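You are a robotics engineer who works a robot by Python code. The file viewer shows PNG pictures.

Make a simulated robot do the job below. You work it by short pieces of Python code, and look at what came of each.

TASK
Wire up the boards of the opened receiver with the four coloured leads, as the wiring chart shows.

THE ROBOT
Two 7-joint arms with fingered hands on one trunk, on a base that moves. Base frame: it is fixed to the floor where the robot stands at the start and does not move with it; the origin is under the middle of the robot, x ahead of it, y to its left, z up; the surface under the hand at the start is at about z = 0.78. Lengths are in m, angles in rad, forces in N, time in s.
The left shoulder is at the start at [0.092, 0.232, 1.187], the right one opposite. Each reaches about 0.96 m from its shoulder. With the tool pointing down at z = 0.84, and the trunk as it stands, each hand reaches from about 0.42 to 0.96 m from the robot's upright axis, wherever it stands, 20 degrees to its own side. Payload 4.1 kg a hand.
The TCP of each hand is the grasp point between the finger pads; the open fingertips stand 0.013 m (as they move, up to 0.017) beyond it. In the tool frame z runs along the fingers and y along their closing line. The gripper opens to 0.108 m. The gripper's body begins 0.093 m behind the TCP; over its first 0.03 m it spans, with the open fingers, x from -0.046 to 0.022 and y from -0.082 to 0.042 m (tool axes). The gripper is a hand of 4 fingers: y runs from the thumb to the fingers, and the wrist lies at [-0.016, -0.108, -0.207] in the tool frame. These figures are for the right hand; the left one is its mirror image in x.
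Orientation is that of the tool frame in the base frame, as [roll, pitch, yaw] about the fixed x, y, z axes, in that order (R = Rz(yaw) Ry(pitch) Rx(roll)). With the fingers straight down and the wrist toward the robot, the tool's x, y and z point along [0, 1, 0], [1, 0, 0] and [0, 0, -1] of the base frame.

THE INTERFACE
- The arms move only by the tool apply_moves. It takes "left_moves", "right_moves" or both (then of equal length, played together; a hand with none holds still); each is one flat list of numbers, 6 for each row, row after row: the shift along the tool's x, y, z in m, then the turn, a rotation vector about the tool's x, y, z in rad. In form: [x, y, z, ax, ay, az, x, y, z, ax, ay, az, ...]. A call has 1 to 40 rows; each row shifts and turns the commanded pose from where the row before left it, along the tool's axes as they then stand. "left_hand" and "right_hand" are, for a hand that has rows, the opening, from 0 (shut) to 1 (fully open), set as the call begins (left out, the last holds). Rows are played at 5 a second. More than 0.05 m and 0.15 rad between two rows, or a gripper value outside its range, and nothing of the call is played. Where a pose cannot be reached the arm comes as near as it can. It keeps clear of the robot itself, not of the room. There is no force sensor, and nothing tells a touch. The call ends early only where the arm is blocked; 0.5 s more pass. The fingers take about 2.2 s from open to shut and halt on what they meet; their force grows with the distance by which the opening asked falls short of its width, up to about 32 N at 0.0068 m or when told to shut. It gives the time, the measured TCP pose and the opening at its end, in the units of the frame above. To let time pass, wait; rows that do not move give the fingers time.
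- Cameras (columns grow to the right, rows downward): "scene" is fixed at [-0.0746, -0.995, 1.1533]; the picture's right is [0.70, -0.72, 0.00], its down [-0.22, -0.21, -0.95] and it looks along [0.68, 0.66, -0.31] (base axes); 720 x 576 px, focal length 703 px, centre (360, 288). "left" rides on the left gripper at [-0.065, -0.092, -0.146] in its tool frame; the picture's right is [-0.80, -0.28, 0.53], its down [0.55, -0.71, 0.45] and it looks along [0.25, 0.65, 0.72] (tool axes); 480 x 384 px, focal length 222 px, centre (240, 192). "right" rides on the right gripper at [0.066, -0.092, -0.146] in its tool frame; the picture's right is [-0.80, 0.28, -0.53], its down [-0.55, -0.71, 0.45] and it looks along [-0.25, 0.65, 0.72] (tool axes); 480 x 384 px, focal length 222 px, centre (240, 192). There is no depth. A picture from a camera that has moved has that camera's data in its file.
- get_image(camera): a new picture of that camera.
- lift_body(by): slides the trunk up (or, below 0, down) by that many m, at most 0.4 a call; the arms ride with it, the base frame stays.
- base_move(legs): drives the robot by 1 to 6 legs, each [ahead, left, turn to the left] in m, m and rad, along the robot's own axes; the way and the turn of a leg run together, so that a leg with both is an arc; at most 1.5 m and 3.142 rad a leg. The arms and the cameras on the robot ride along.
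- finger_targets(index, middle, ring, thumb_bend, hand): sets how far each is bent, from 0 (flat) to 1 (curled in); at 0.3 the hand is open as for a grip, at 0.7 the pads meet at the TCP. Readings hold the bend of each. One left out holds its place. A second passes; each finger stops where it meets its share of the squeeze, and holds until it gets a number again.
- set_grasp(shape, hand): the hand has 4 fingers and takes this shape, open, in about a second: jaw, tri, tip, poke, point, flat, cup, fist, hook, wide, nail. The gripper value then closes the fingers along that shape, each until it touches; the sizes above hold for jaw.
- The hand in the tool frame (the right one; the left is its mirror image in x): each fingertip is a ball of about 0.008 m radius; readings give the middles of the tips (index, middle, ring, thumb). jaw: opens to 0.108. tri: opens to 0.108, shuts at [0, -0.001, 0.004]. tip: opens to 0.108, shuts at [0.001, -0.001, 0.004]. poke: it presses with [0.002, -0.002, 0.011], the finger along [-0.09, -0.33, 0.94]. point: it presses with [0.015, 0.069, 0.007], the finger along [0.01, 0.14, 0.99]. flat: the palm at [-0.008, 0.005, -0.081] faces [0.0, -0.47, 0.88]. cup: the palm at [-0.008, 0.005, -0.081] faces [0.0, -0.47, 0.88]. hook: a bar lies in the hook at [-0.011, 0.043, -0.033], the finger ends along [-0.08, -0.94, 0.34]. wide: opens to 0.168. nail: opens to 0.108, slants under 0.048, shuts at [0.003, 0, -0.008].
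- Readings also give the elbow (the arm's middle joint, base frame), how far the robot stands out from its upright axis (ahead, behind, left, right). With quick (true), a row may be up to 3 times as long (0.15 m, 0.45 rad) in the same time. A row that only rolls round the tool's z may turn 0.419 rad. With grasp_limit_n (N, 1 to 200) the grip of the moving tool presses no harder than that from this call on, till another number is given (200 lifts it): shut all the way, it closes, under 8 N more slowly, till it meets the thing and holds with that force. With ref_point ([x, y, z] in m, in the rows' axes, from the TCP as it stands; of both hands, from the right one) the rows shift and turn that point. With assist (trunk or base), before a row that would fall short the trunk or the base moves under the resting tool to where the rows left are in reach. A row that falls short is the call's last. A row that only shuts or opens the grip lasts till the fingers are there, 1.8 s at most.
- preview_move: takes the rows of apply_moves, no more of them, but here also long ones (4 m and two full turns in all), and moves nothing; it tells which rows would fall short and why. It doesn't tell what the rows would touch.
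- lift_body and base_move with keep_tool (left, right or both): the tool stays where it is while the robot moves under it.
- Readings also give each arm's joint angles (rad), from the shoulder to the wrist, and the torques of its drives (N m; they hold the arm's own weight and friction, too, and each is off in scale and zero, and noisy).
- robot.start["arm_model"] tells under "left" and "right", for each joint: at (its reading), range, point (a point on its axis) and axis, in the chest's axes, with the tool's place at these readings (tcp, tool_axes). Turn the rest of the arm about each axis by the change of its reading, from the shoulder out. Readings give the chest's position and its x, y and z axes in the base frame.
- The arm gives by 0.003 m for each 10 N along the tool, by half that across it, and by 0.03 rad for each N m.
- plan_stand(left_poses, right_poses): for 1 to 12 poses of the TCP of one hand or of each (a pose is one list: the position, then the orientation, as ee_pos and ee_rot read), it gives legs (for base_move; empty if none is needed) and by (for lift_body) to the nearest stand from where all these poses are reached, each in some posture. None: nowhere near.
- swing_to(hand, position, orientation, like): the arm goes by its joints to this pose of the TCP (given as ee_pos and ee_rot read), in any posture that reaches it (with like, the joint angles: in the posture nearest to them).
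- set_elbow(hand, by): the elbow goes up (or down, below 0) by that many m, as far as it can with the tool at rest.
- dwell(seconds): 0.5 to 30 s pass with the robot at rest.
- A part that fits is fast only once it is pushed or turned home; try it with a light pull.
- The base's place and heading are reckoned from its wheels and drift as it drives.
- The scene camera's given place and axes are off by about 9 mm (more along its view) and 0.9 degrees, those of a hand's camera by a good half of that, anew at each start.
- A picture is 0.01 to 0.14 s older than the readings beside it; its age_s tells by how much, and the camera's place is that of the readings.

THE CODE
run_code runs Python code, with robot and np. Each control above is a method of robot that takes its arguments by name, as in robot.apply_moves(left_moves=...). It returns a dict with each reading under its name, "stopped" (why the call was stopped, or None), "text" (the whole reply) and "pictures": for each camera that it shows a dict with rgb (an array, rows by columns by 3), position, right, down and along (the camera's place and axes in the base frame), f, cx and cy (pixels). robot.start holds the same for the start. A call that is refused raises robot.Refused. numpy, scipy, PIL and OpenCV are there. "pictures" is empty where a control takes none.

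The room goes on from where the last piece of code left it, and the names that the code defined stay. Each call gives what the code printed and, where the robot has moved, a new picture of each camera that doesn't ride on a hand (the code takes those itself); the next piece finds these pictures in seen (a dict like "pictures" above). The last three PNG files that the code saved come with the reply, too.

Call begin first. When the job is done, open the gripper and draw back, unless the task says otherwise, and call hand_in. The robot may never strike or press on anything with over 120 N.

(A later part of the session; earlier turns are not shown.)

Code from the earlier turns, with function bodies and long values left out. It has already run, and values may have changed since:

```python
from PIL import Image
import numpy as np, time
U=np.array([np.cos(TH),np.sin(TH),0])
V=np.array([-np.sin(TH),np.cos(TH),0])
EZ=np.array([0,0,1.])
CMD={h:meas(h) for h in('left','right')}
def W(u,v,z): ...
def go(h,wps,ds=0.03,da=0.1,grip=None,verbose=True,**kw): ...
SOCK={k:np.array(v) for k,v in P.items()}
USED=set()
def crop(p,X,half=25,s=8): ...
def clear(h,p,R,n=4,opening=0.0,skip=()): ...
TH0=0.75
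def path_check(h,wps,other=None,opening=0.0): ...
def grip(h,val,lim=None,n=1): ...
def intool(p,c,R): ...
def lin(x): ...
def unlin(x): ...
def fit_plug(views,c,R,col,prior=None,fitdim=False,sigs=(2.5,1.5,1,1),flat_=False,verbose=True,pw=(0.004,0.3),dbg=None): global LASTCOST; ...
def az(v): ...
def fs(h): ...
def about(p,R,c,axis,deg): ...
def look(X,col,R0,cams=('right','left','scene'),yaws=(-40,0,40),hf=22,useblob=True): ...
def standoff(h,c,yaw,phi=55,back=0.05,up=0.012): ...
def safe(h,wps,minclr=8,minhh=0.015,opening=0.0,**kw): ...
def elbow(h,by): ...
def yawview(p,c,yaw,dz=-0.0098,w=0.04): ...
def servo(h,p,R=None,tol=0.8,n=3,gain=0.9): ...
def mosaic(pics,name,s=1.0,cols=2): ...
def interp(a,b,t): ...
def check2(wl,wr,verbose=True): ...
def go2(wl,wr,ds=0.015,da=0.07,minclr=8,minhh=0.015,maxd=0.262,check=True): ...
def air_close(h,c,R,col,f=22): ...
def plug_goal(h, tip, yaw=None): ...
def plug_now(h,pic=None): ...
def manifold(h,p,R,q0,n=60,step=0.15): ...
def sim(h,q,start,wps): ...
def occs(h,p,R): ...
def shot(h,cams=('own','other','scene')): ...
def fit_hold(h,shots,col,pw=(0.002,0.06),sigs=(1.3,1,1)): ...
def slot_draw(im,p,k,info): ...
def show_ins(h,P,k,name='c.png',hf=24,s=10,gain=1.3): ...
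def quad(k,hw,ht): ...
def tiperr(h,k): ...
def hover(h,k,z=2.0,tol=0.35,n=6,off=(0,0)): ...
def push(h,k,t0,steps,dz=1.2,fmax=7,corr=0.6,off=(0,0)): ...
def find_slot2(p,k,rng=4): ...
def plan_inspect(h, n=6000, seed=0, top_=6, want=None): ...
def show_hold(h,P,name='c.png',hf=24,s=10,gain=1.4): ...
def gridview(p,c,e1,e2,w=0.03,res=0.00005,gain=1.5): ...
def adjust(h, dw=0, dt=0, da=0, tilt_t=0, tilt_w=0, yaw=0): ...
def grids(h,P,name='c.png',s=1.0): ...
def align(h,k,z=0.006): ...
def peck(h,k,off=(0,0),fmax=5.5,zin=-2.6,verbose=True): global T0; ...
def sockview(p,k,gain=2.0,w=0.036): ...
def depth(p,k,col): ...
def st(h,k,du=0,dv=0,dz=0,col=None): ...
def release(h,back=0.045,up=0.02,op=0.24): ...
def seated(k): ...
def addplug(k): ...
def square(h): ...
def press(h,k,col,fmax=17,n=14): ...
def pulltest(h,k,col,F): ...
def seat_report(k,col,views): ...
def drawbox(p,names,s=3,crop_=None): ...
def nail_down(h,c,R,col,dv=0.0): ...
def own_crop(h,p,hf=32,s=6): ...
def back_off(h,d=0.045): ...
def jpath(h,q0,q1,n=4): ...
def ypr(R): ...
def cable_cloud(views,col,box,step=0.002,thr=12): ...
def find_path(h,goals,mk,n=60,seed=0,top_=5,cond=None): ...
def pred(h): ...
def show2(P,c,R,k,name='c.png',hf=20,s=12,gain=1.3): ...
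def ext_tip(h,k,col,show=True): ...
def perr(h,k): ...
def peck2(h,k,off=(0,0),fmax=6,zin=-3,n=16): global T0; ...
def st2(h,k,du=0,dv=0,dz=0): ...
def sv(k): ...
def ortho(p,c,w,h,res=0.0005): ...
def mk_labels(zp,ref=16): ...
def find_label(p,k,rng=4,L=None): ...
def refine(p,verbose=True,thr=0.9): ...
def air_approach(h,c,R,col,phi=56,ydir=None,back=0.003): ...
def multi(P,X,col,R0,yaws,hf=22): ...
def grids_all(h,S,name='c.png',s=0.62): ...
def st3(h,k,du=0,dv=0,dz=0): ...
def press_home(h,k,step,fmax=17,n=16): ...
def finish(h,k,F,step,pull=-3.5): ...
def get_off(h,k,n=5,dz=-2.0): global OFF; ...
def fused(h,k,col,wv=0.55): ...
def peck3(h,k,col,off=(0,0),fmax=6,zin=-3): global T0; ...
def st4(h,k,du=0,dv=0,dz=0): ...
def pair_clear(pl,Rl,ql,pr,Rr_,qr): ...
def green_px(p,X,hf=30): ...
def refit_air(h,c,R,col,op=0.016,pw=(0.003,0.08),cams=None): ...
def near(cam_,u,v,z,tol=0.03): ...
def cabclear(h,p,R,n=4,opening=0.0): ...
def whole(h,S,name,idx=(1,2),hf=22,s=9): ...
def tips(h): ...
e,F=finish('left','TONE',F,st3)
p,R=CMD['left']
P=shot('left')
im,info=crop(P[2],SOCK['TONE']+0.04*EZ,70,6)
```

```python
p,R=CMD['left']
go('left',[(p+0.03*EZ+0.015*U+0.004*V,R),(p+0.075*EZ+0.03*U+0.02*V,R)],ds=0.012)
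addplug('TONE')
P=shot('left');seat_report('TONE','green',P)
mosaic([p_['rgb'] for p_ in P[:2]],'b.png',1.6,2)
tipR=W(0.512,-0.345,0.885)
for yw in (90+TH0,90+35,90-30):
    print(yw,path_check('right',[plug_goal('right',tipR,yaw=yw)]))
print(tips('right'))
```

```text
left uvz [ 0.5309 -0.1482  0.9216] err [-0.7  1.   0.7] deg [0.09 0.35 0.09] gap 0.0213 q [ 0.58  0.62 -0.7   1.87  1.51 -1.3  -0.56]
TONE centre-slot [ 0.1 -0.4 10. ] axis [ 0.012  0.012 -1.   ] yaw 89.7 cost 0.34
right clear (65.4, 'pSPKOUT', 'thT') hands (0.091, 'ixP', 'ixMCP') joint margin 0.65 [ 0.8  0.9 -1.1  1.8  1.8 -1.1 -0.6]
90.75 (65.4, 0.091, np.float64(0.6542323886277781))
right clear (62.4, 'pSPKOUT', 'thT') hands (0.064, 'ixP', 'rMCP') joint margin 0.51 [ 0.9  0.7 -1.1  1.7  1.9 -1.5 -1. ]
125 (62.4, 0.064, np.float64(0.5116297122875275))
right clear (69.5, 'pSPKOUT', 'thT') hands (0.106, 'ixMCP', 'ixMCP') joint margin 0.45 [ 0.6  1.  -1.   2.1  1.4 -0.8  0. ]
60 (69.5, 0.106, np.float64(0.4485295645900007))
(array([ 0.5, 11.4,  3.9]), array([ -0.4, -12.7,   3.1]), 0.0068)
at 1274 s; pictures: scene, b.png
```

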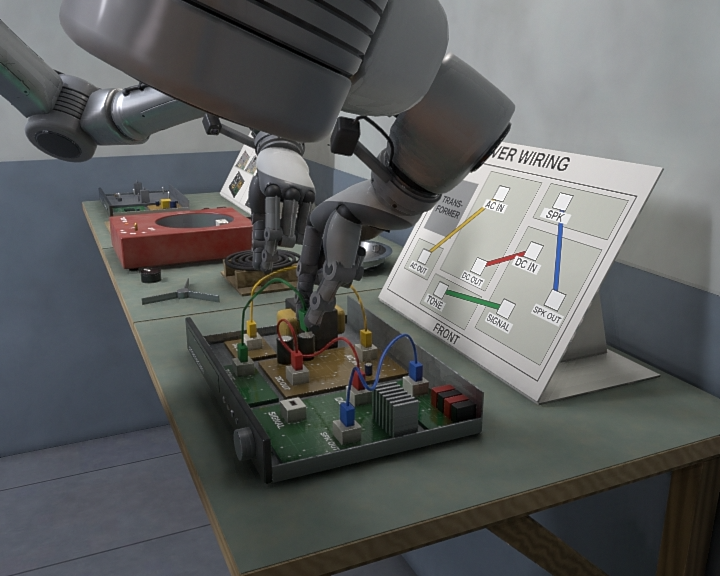

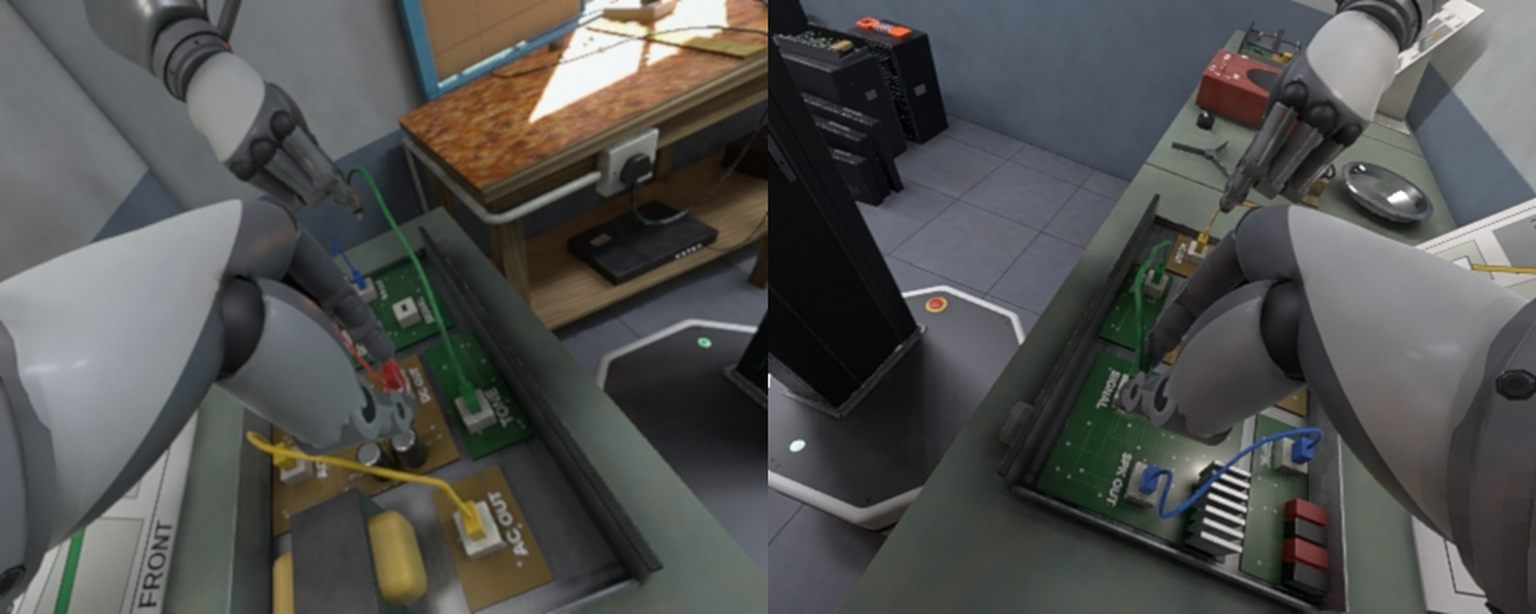

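```python
tipR=W(0.512,-0.34,0.905)
SR=[]
for yw in (90+30,90-30,90+TH0):
    safe('right',[plug_goal('right',tipR,yaw=yw)],ds=0.012,da=0.08)
    print(tips('right'))
    SR.append(shot('right'))
fit_hold('right',SR,'green',pw=(0.002,0.03))
grids_all('right',SR,'a.png')
whole('right',SR,'b.png',hf=24,s=10)
```

```text
right clear (80.4, 'pSPKOUT', 'thT') hands (0.063, 'ixMCP', 'rMCP') joint margin 0.55 [ 0.9  0.8 -1.1  1.7  1.9 -1.5 -0.9]
right uvz [ 0.5155 -0.3373  0.9264] err [ 1.2  1.1 -1.7] deg [ 0.1   0.38 -0.3 ] gap 0.0068 q [ 0.93  0.74 -1.09  1.71  1.89 -1.46 -0.94]
(array([ 0.5, 11.4,  3.9]), array([ -0.4, -12.7,   3.1]), 0.0068)
right clear (82.6, 'pSPKOUT', 'thT') hands (0.068, 'ixMCP', 'rMCP') joint margin 0.41 [ 0.6  1.  -1.   2.1  1.4 -0.8  0.1]
right uvz [ 0.516  -0.3386  0.9266] err [ 1.4  2.6 -1.5] deg [ 0.12 -0.01  0.05] gap 0.0069 q [ 0.65  1.02 -1.02  2.11  1.37 -0.82  0.1 ]
(array([ 0.5, 11.4,  3.9]), array([ -0.4, -12.7,   3.1]), 0.0069)
right clear (84.4, 'pSPKOUT', 'thT') hands (0.086, 'ixMCP', 'ixMCP') joint margin 0.43 [ 0.8  0.9 -1.   1.9  1.8 -1.1 -0.5]
right uvz [ 0.5143 -0.339   0.9284] err [-0.4  0.7  0.3] deg [ 0.28 -0.12  0.06] gap 0.0069 q [ 0.83  0.9  -1.05  1.89  1.8  -1.12 -0.54]
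(array([ 0.5, 11.4,  3.9]), array([ -0.4, -12.7,   3.1]), 0.0069)
px [364, 204, 571, 365, 281, 196, 361, 153, 365] cost/px 0.438
right in tool [0.5 0.3 7.3] tip shift [-0.9 -0.3  0.1] turn [-4.1 -3.2 -0.9] phi 25.3
at 1282 s; pictures: scene, a.png, b.png
```

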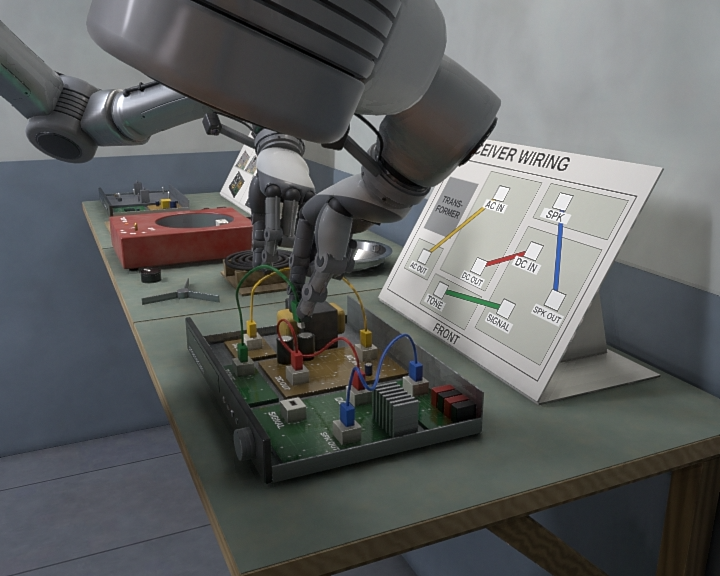

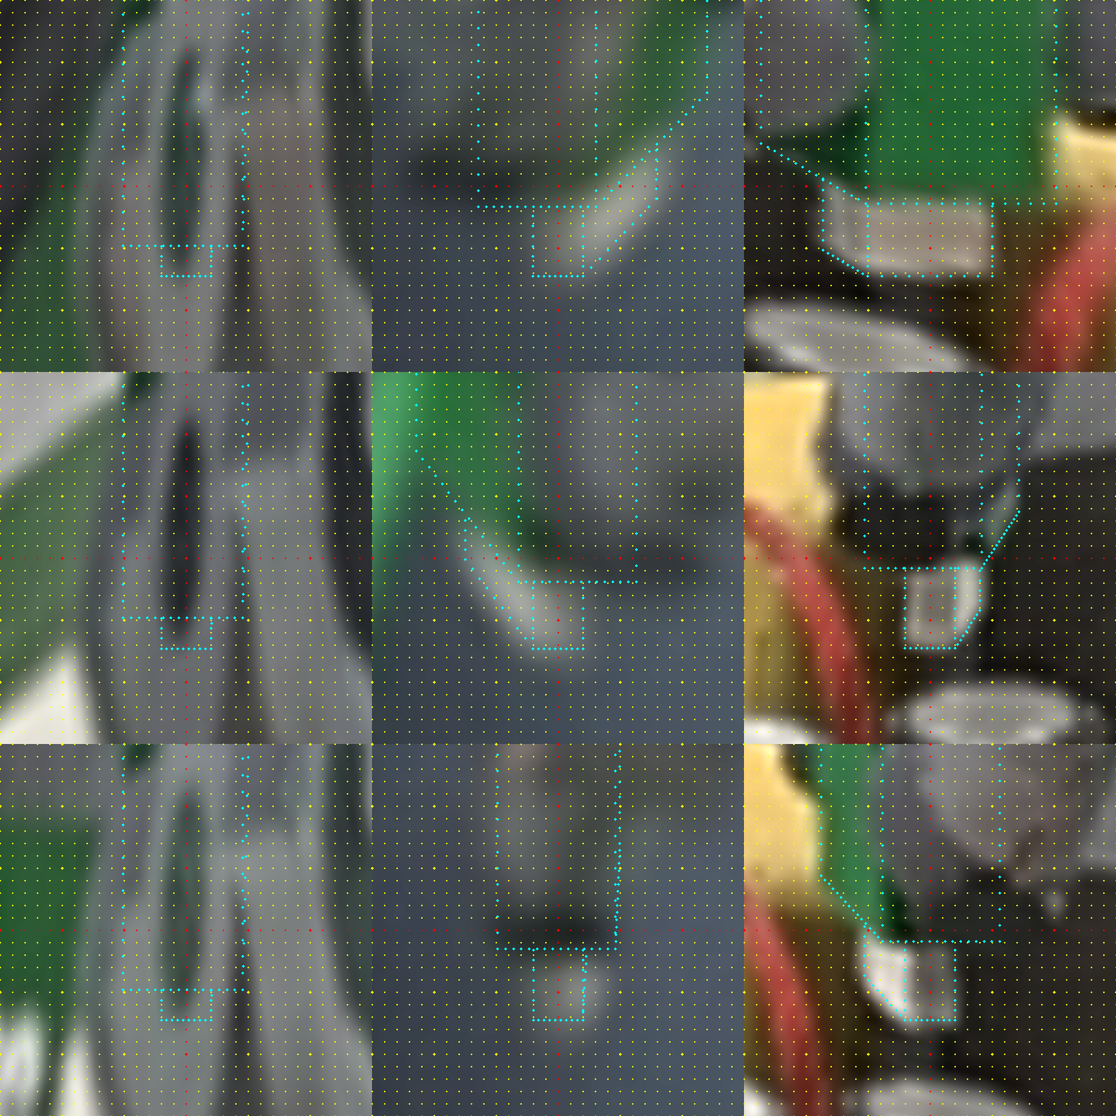

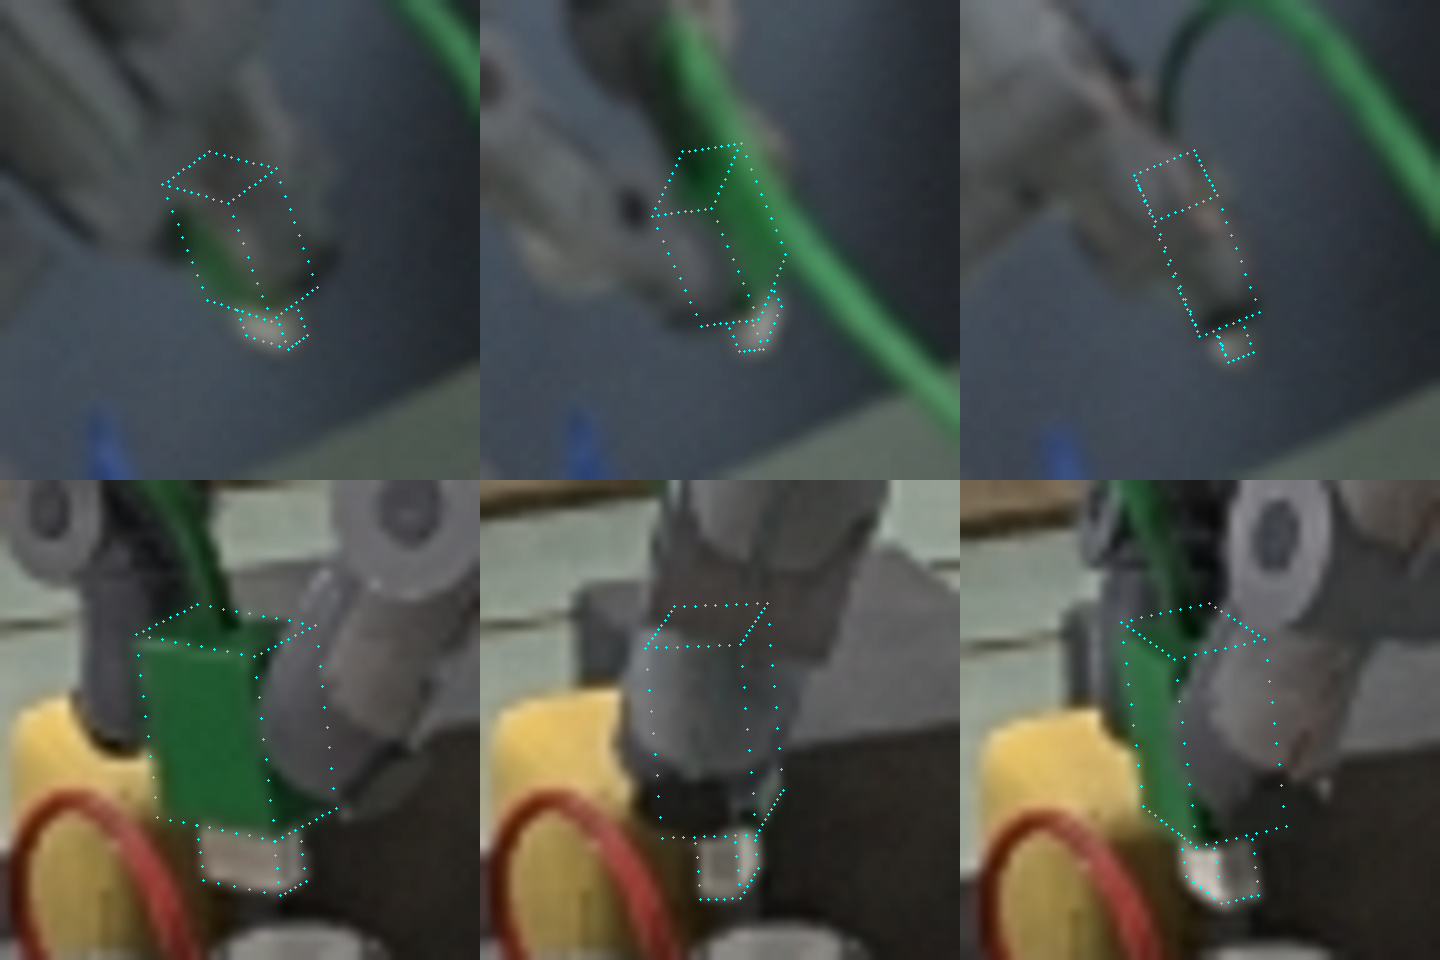

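```python
for z in (0.03,0.009,-0.008):
    g=plug_goal('right',SOCK['SIG']+z*EZ);print(z,path_check('right',[g]))
g=plug_goal('right',SOCK['SIG']-0.008*EZ)
try: print(clear('right',*g), cabclear('right',*g))
except Exception as e: print(e)
```

```text
right clear (34.1, 'pSPKOUT', 'thIP') hands (0.062, 'ixPIP', 'ixMCP') joint margin 0.65 [ 0.8  0.8 -1.1  1.7  1.8 -1.1 -0.7]
0.03 (34.1, 0.062, np.float64(0.6508006121101311))
right clear (20.3, 'pSPKOUT', 'thIP') hands (0.066, 'ixPIP', 'ixMCP') joint margin 0.65 [ 0.8  0.7 -1.1  1.6  1.8 -1.1 -0.7]
0.009 (20.3, 0.066, np.float64(0.6540460310560792))
right clear (4.8, 'sSIG', 'thT') hands (0.07, 'ixPIP', 'ixMCP') joint margin 0.66 [ 0.7  0.7 -1.1  1.6  1.8 -1.1 -0.7]
-0.008 (4.8, 0.07, np.float64(0.6566944324396093))
[(4.8, 'sSIG', 'thT'), (5.5, 'sSIG', 'ixT'), (10.1, 'pSPKOUT', 'thP'), (15.1, 'pDCIN', 'rPIP')] [(-5.2, 'red', 'rPIP', array([ 0.57 , -0.285,  0.846])), (-2.8, 'red', 'rP', array([ 0.579, -0.283,  0.863])), (6.1, 'blue', 'thMCP', array([ 0.557, -0.381,  0.87 ])), (16.8, 'blue', 'thP', array([ 0.552, -0.376,  0.849]))]
at 1282 s; pictures: none, as the robot has not moved
```

```python
safe('right',[plug_goal('right',SOCK['SIG']+0.06*EZ),plug_goal('right',SOCK['SIG']+0.03*EZ)],ds=0.012,da=0.06)
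align('right','SIG',0.009)
print(tips('right'))
P=shot('right');show_ins('right',P,'SIG','a.png')
mosaic([p['rgb'] for p in P[:2]],'b.png',1.6,2)
```

```text
right clear (34.1, 'pSPKOUT', 'thIP') hands (0.061, 'ixPIP', 'ixMCP') joint margin 0.65 [ 0.8  0.8 -1.1  1.7  1.8 -1.1 -0.7]
right uvz [ 0.5157 -0.308   0.8588] err [-0.7  2.6 -2.1] deg [-0.26  0.15 -0.  ] gap 0.0069 q [ 0.77  0.75 -1.07  1.68  1.81 -1.11 -0.66]
axis [-0.001 -0.002 -1.   ] yaw 90.7
(array([ 0.5, 11.4,  3.9]), array([ -0.4, -12.7,   3.1]), 0.0069)
tip - slot (u,v,z mm) [ 0.11 -0.09  9.69] axis [-0.001 -0.002 -1.   ] yaw 90.6
at 1285 s; pictures: scene, a.png, b.png
```

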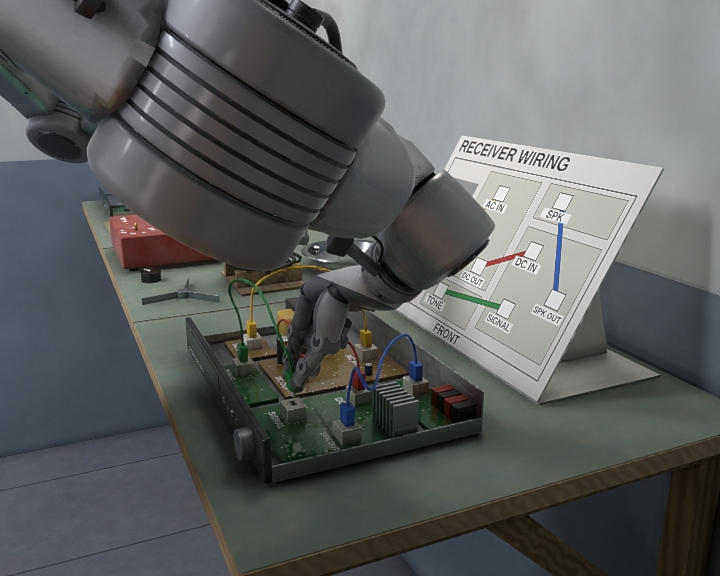

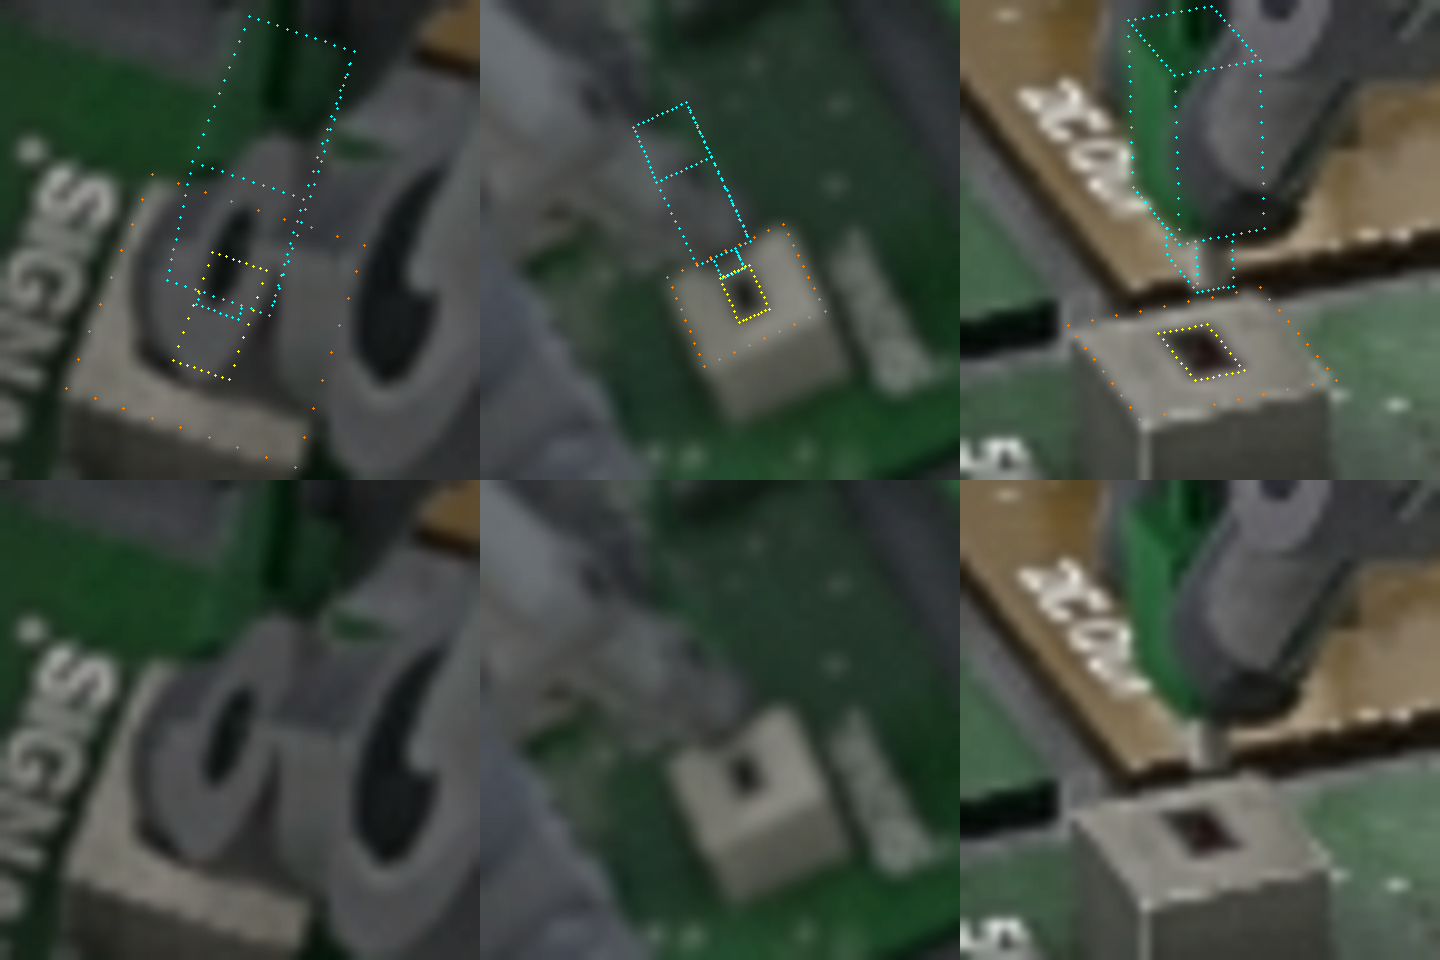

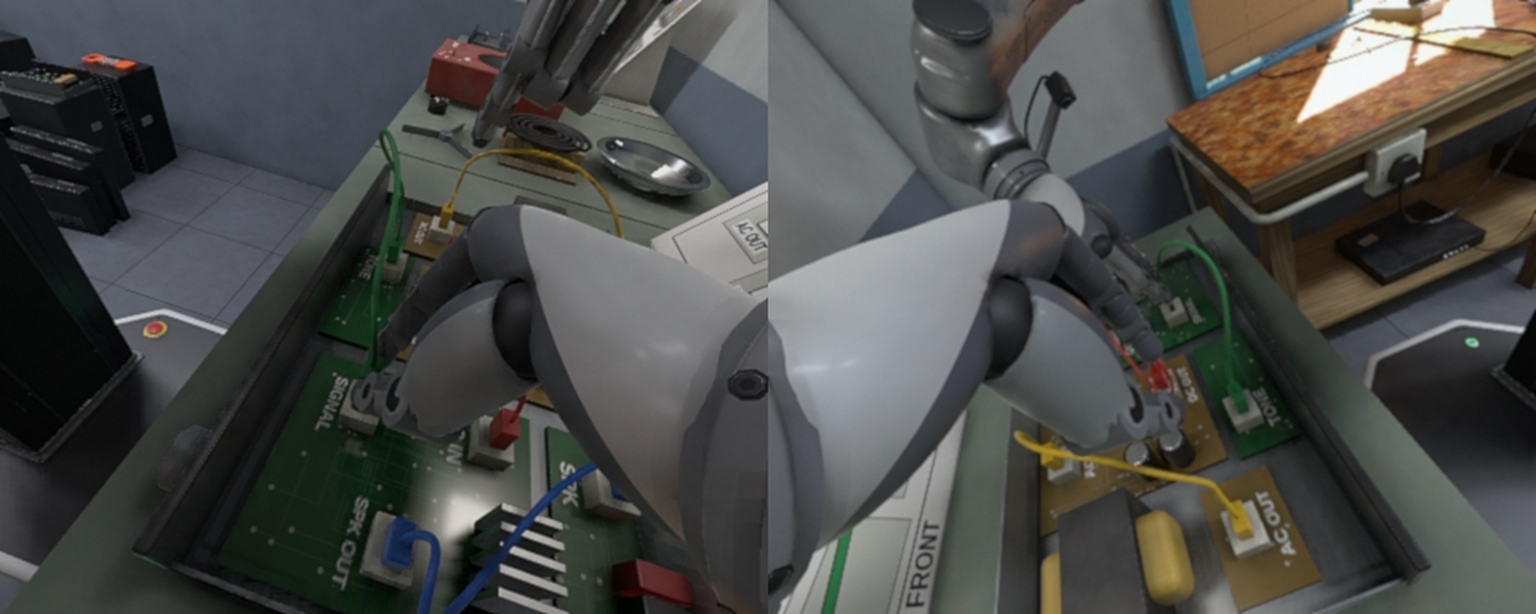

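```python
ok=peck('right','SIG',(0.2,0),fmax=6,zin=-3)
print(tips('right'))
P=shot('right');show_ins('right',P,'SIG','a.png',hf=20,s=12)
```

```text
(0.2, 0) n 4 0.47 0.08 2.32|0.0 ; 0.37 0.31 1.20|0.7 ; 0.19 0.03 0.40|0.6 ; 0.33 0.10 -0.06|1.1 ; 0.03 -0.14 0.02|0.6 ; -0.16 -0.60 -0.05|0.9 ; -0.30 -0.94 -0.52|2.7 ; -0.30 -0.24 -1.84|5.5 ; -0.10 -0.46 -2.04|6.4 rim
(array([ 0.5, 11.4,  3.9]), array([ -0.4, -12.7,   3.1]), 0.0068)
tip - slot (u,v,z mm) [-0.1  -0.46 -2.05] axis [-0.001 -0.001 -1.   ] yaw 90.7
at 1293 s; pictures: scene, a.png
```

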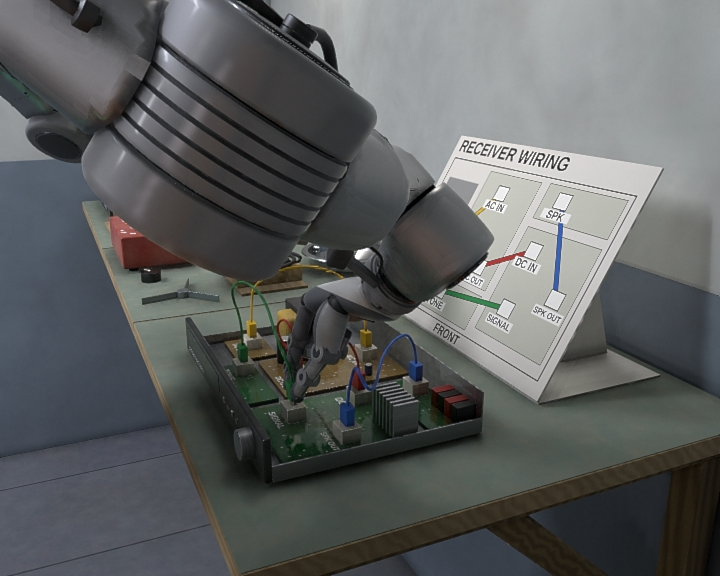

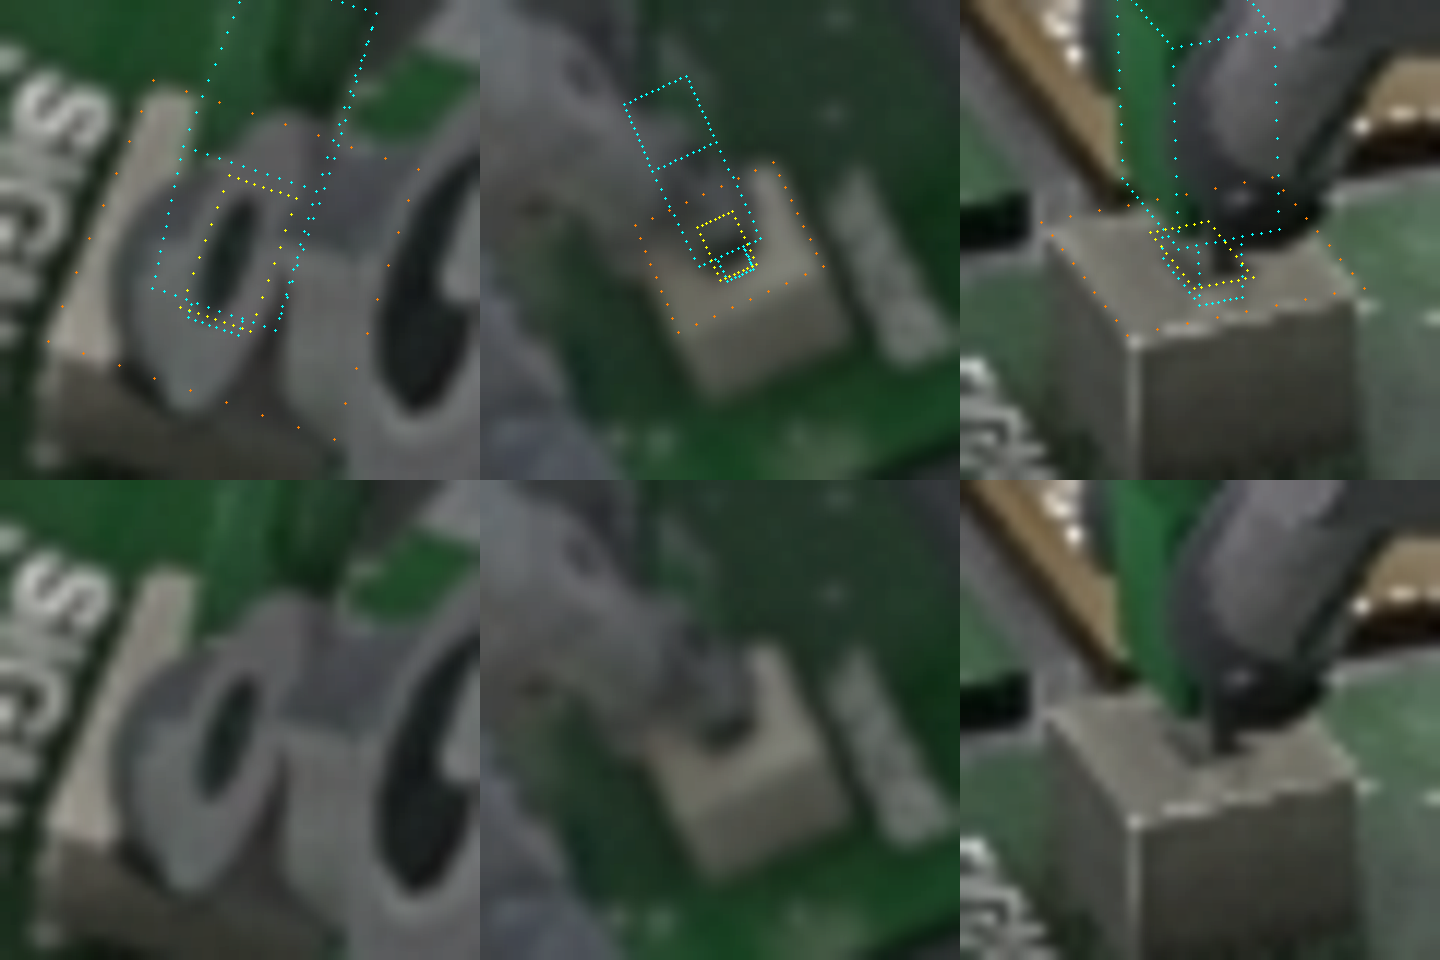

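```python
F=np.zeros(3)
for i in range(7):
    e,F=st3('right','SIG',*np.clip(F[:2]*0.1,-0.3,0.3),-0.8)
    if F[2]>11: break
print(tips('right'))
P=shot('right');show_ins('right',P,'SIG','a.png',hf=20,s=12)
```

```text
cmd [ 0.   0.  -0.8] tip [ 0.04 -0.47 -2.32] n 4 F [ 0.5 -1.1  5.9] body above top None
  cmd [ 0.  -0.1 -0.8] tip [ 0.4  -0.37 -2.59] n 4 F [ 0.5 -1.8  6.3] body above top None
  cmd [ 0.  -0.2 -0.8] tip [ 0.44 -0.05 -3.5 ] n 4 F [ 0.1 -2.2  8.3] body above top None
  cmd [ 0.  -0.2 -0.8] tip [ 0.46  0.   -3.56] n 4 F [ 0.4 -2.2  8.5] body above top None
  cmd [ 0.  -0.2 -0.8] tip [ 0.55 -0.27 -4.34] n 4 F [ 0.4 -1.5 10.3] body above top None
  cmd [ 0.  -0.1 -0.8] tip [ 0.69 -0.44 -4.72] n 4 F [-0.1 -1.1 12.6] body above top None
(array([ 0.7, 13.5,  4.9]), array([  1.1, -12.3,   1.8]), 0.0076)
tip - slot (u,v,z mm) [ 0.69 -0.44 -4.72] axis [-0.002  0.    -1.   ] yaw 90.7
at 1298 s; pictures: scene, a.png
```

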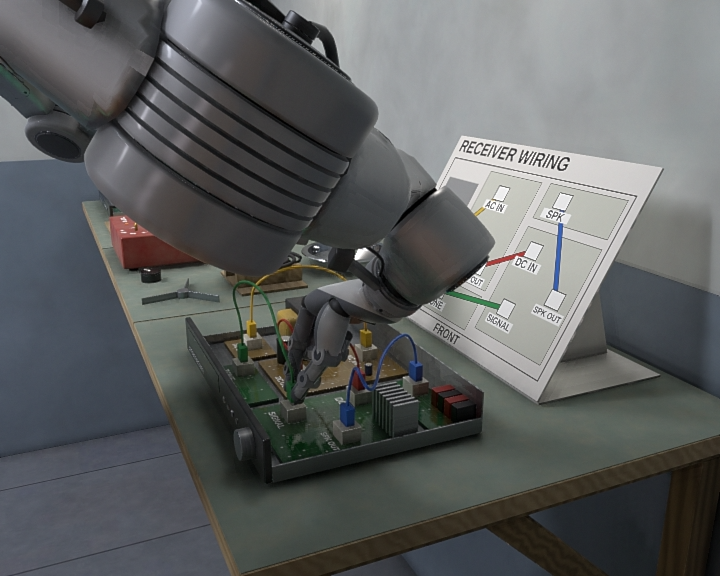

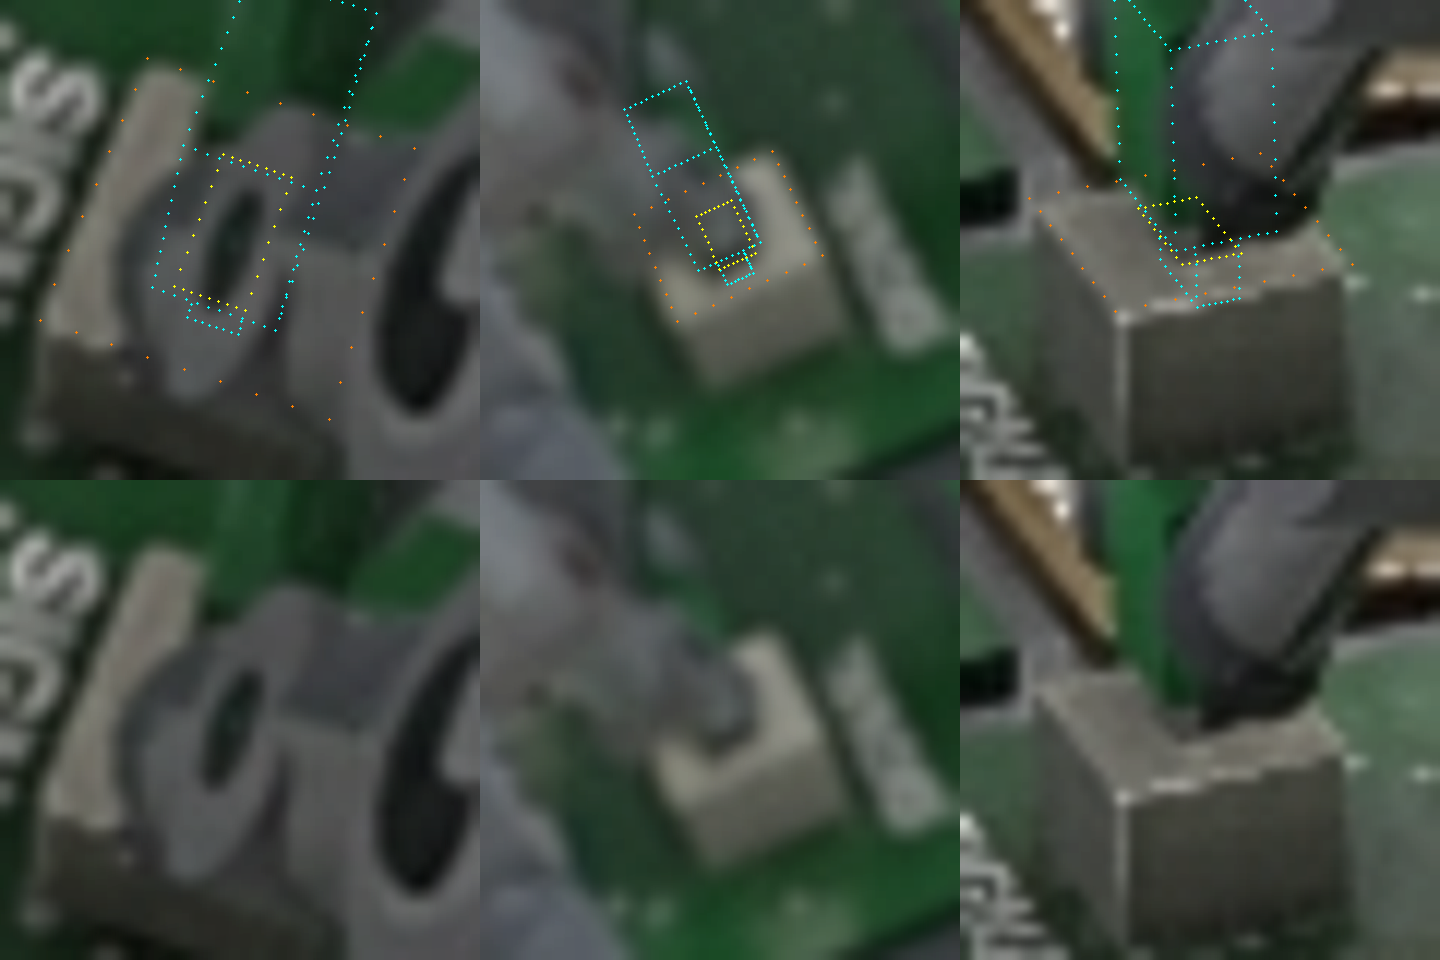

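```python
for i in range(8):
    e,F=st3('right','SIG',*np.clip(F[:2]*0.1,-0.3,0.3),-0.8)
    if F[2]>16: break
print(tips('right'))
P=shot('right');show_ins('right',P,'SIG','a.png',hf=20,s=12)
```

```text
cmd [-0.  -0.1 -0.8] tip [ 0.71 -0.77 -6.26] n 4 F [-0.2 -0.9 10.4] body above top None
  cmd [-0.  -0.1 -0.8] tip [ 0.58 -0.86 -6.31] n 4 F [-0.1 -0.5  9.3] body above top None
  cmd [-0.  -0.  -0.8] tip [ 0.68 -0.91 -7.68] n 4 F [-0.4 -0.2  9.5] body above top None
  cmd [-0.  -0.  -0.8] tip [ 0.58 -0.93 -7.95] n 4 F [-0.1 -0.6 11.4] body above top None
  cmd [-0.  -0.1 -0.8] tip [ 0.86 -1.12 -8.26] n 4 F [-2.3 -0.5 14.5] body above top None
  cmd [-0.2 -0.  -0.8] tip [ 0.79 -1.09 -8.31] n 4 F [-1.4 -1.1 16.4] body above top None
(array([ 0.7, 13.5,  4.9]), array([  1.1, -12.3,   1.8]), 0.0075)
tip - slot (u,v,z mm) [ 0.79 -1.09 -8.32] axis [-0.002  0.003 -1.   ] yaw 90.7
at 1302 s; pictures: scene, a.png
```

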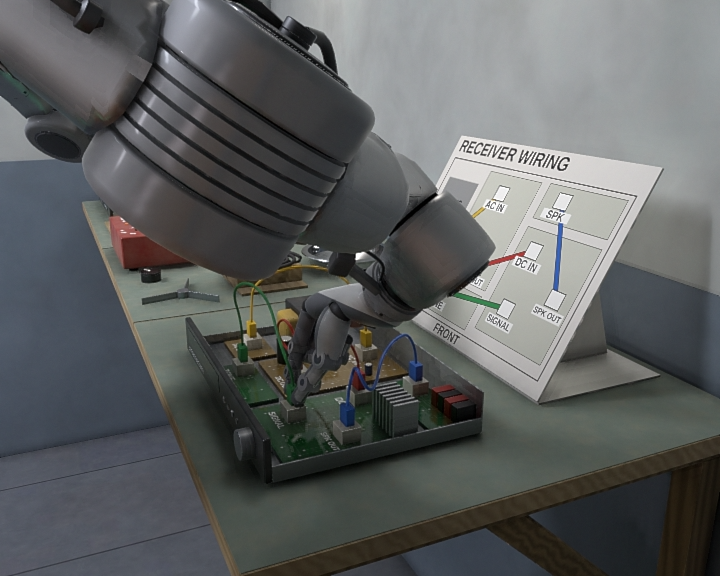

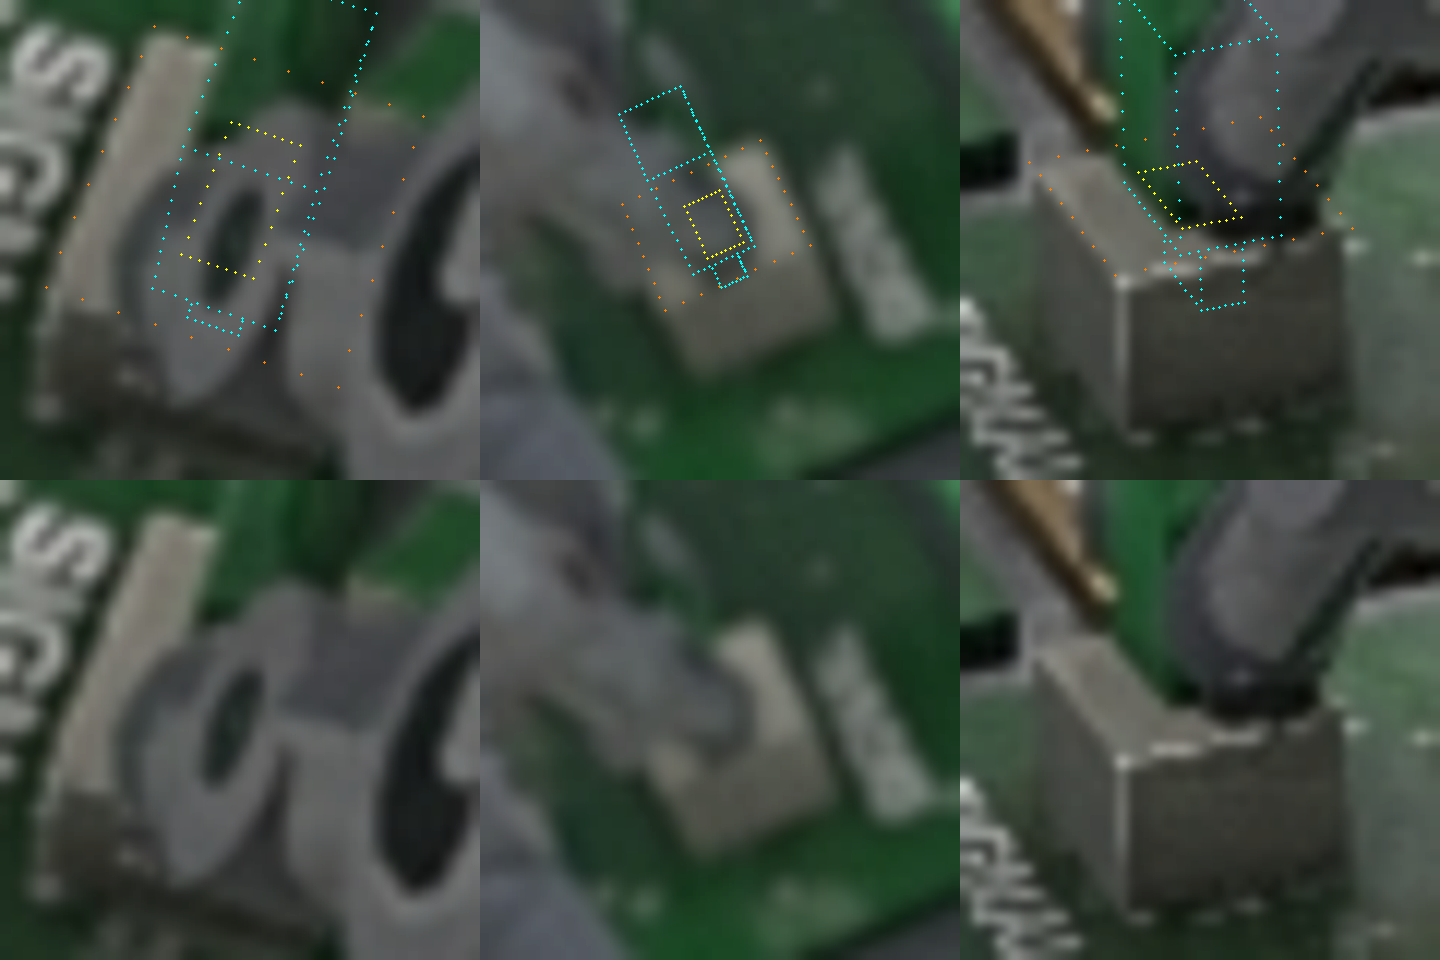

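```python
for i in range(16):
    e,F=st3('right','SIG',*np.clip(F[:2]*0.1,-0.3,0.3),1.5 if F[2]>7 else 0.6)
    if F[2]<0.8: break
print(tips('right'))
P=shot('right');show_ins('right',P,'SIG','a.png',hf=20,s=12)
```

```text
cmd [-0.1 -0.1  1.5] tip [ 0.71 -1.1  -8.21] n 4 F [-1.1 -0.7 13.1] body above top None
  cmd [-0.1 -0.1  1.5] tip [ 0.55 -1.09 -8.08] n 4 F [-0.3 -0.6  9.7] body above top None
  cmd [-0.  -0.1  1.5] tip [ 0.29 -1.14 -7.95] n 4 F [ 0.5 -0.   7.8] body above top None
  cmd [ 0.1 -0.   1.5] tip [ 0.11 -1.25 -7.51] n 4 F [0.9 1.8 0.3] body above top None
(array([ 0.7, 13.5,  4.9]), array([  1.1, -12.3,   1.8]), 0.0075)
tip - slot (u,v,z mm) [ 0.11 -1.26 -7.49] axis [-0.003  0.    -1.   ] yaw 90.7
at 1304 s; pictures: scene, a.png
```

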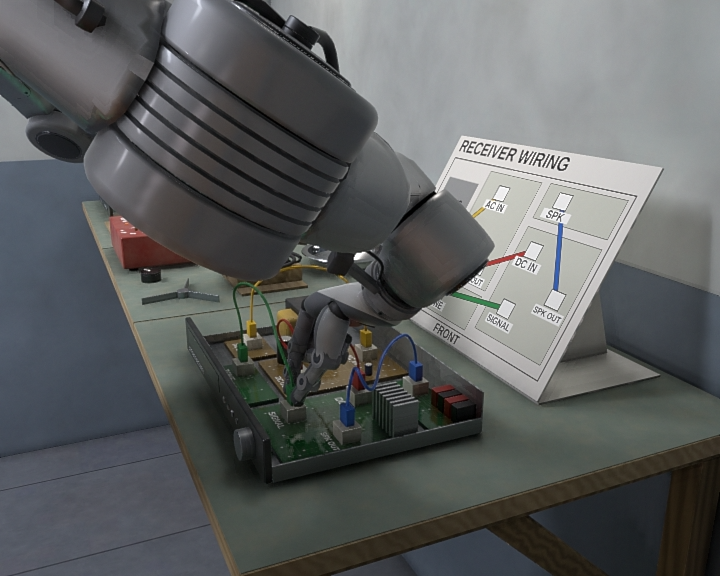

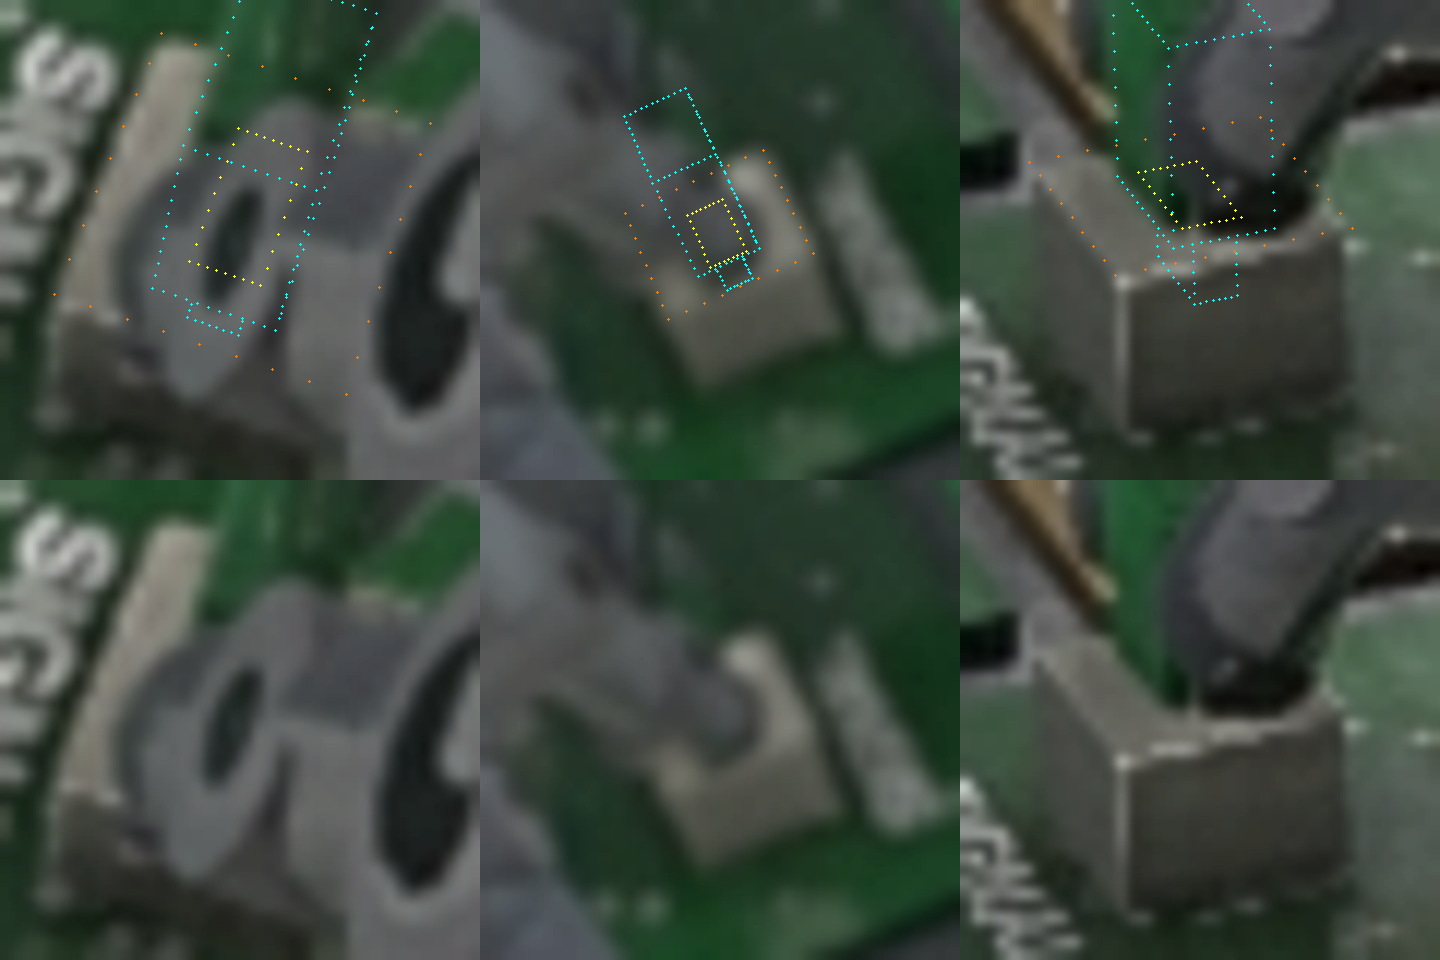

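```python
e,F=finish('right','SIG',F,st3)
print(tips('right'))
P=shot('right');show_ins('right',P,'SIG','a.png',hf=20,s=12)
```

```text
cmd [0.1 0.2 0.6] tip [-0.15 -1.43 -7.34] n 4 F [1.6 2.2 0.1] body above top None
  cmd [0.2 0.2 0.6] tip [-0.37 -1.49 -7.2 ] n 4 F [ 1.8  3.1 -1.9] body above top None
  cmd [0.2 0.3 0.6] tip [-0.04 -1.04 -6.99] n 4 F [ 0.6 -1.1 -3.1] body above top None
  cmd [ 0.1 -0.1  0.6] tip [ 0.2  -0.85 -6.87] n 4 F [ 0.3 -1.3 -3.7] body above top None
  cmd [ 0.   0.  -1.3] tip [ 0.25 -0.84 -7.02] n 4 F [ 0.5 -1.9 -0.9] body above top None
  cmd [ 0.   0.  -1.3] tip [ 0.59 -0.93 -7.31] n 4 F [-1.9 -0.7  2.6] body above top None
  cmd [ 0.   0.  -1.3] tip [ 0.87 -1.18 -7.4 ] n 4 F [-3.2 -0.5  5.6] body above top None
  cmd [ 0.   0.  -1.3] tip [ 0.97 -1.22 -7.47] n 4 F [-1.9  0.1  5.4] body above top None
  cmd [ 0.   0.  -1.3] tip [ 1.04 -1.11 -7.75] n 4 F [-2.7 -2.2 12. ] body above top None
  cmd [ 0.   0.  -1.3] tip [ 1.25 -1.21 -8.3 ] n 4 F [-4.1 -0.7 15.4] body above top None
  cmd [-0.3 -0.1  1.5] tip [ 1.06 -1.01 -8.05] n 4 F [-1.6 -2.4  9.9] body above top None
  cmd [-0.2 -0.2  1.5] tip [ 0.62 -1.18 -7.64] n 4 F [-0.1 -0.9  6.7] body above top None
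  cmd [-0.  -0.1  1.5] tip [ 0.63 -1.29 -7.43] n 4 F [0.4 0.8 3.8] body above top None
  cmd [0.  0.1 0.7] tip [ 0.61 -1.38 -7.38] n 4 F [-0.3  1.2  3.5] body above top None
  cmd [-0.   0.1  0.7] tip [ 0.08 -1.03 -7.32] n 4 F [ 1.2 -0.4  0.4] body above top None
(array([ 0.7, 13.5,  4.9]), array([  1. , -11.7,   2.2]), 0.007)
tip - slot (u,v,z mm) [ 0.07 -1.03 -7.32] axis [-0.002 -0.001 -1.   ] yaw 90.7
at 1315 s; pictures: scene, a.png
```

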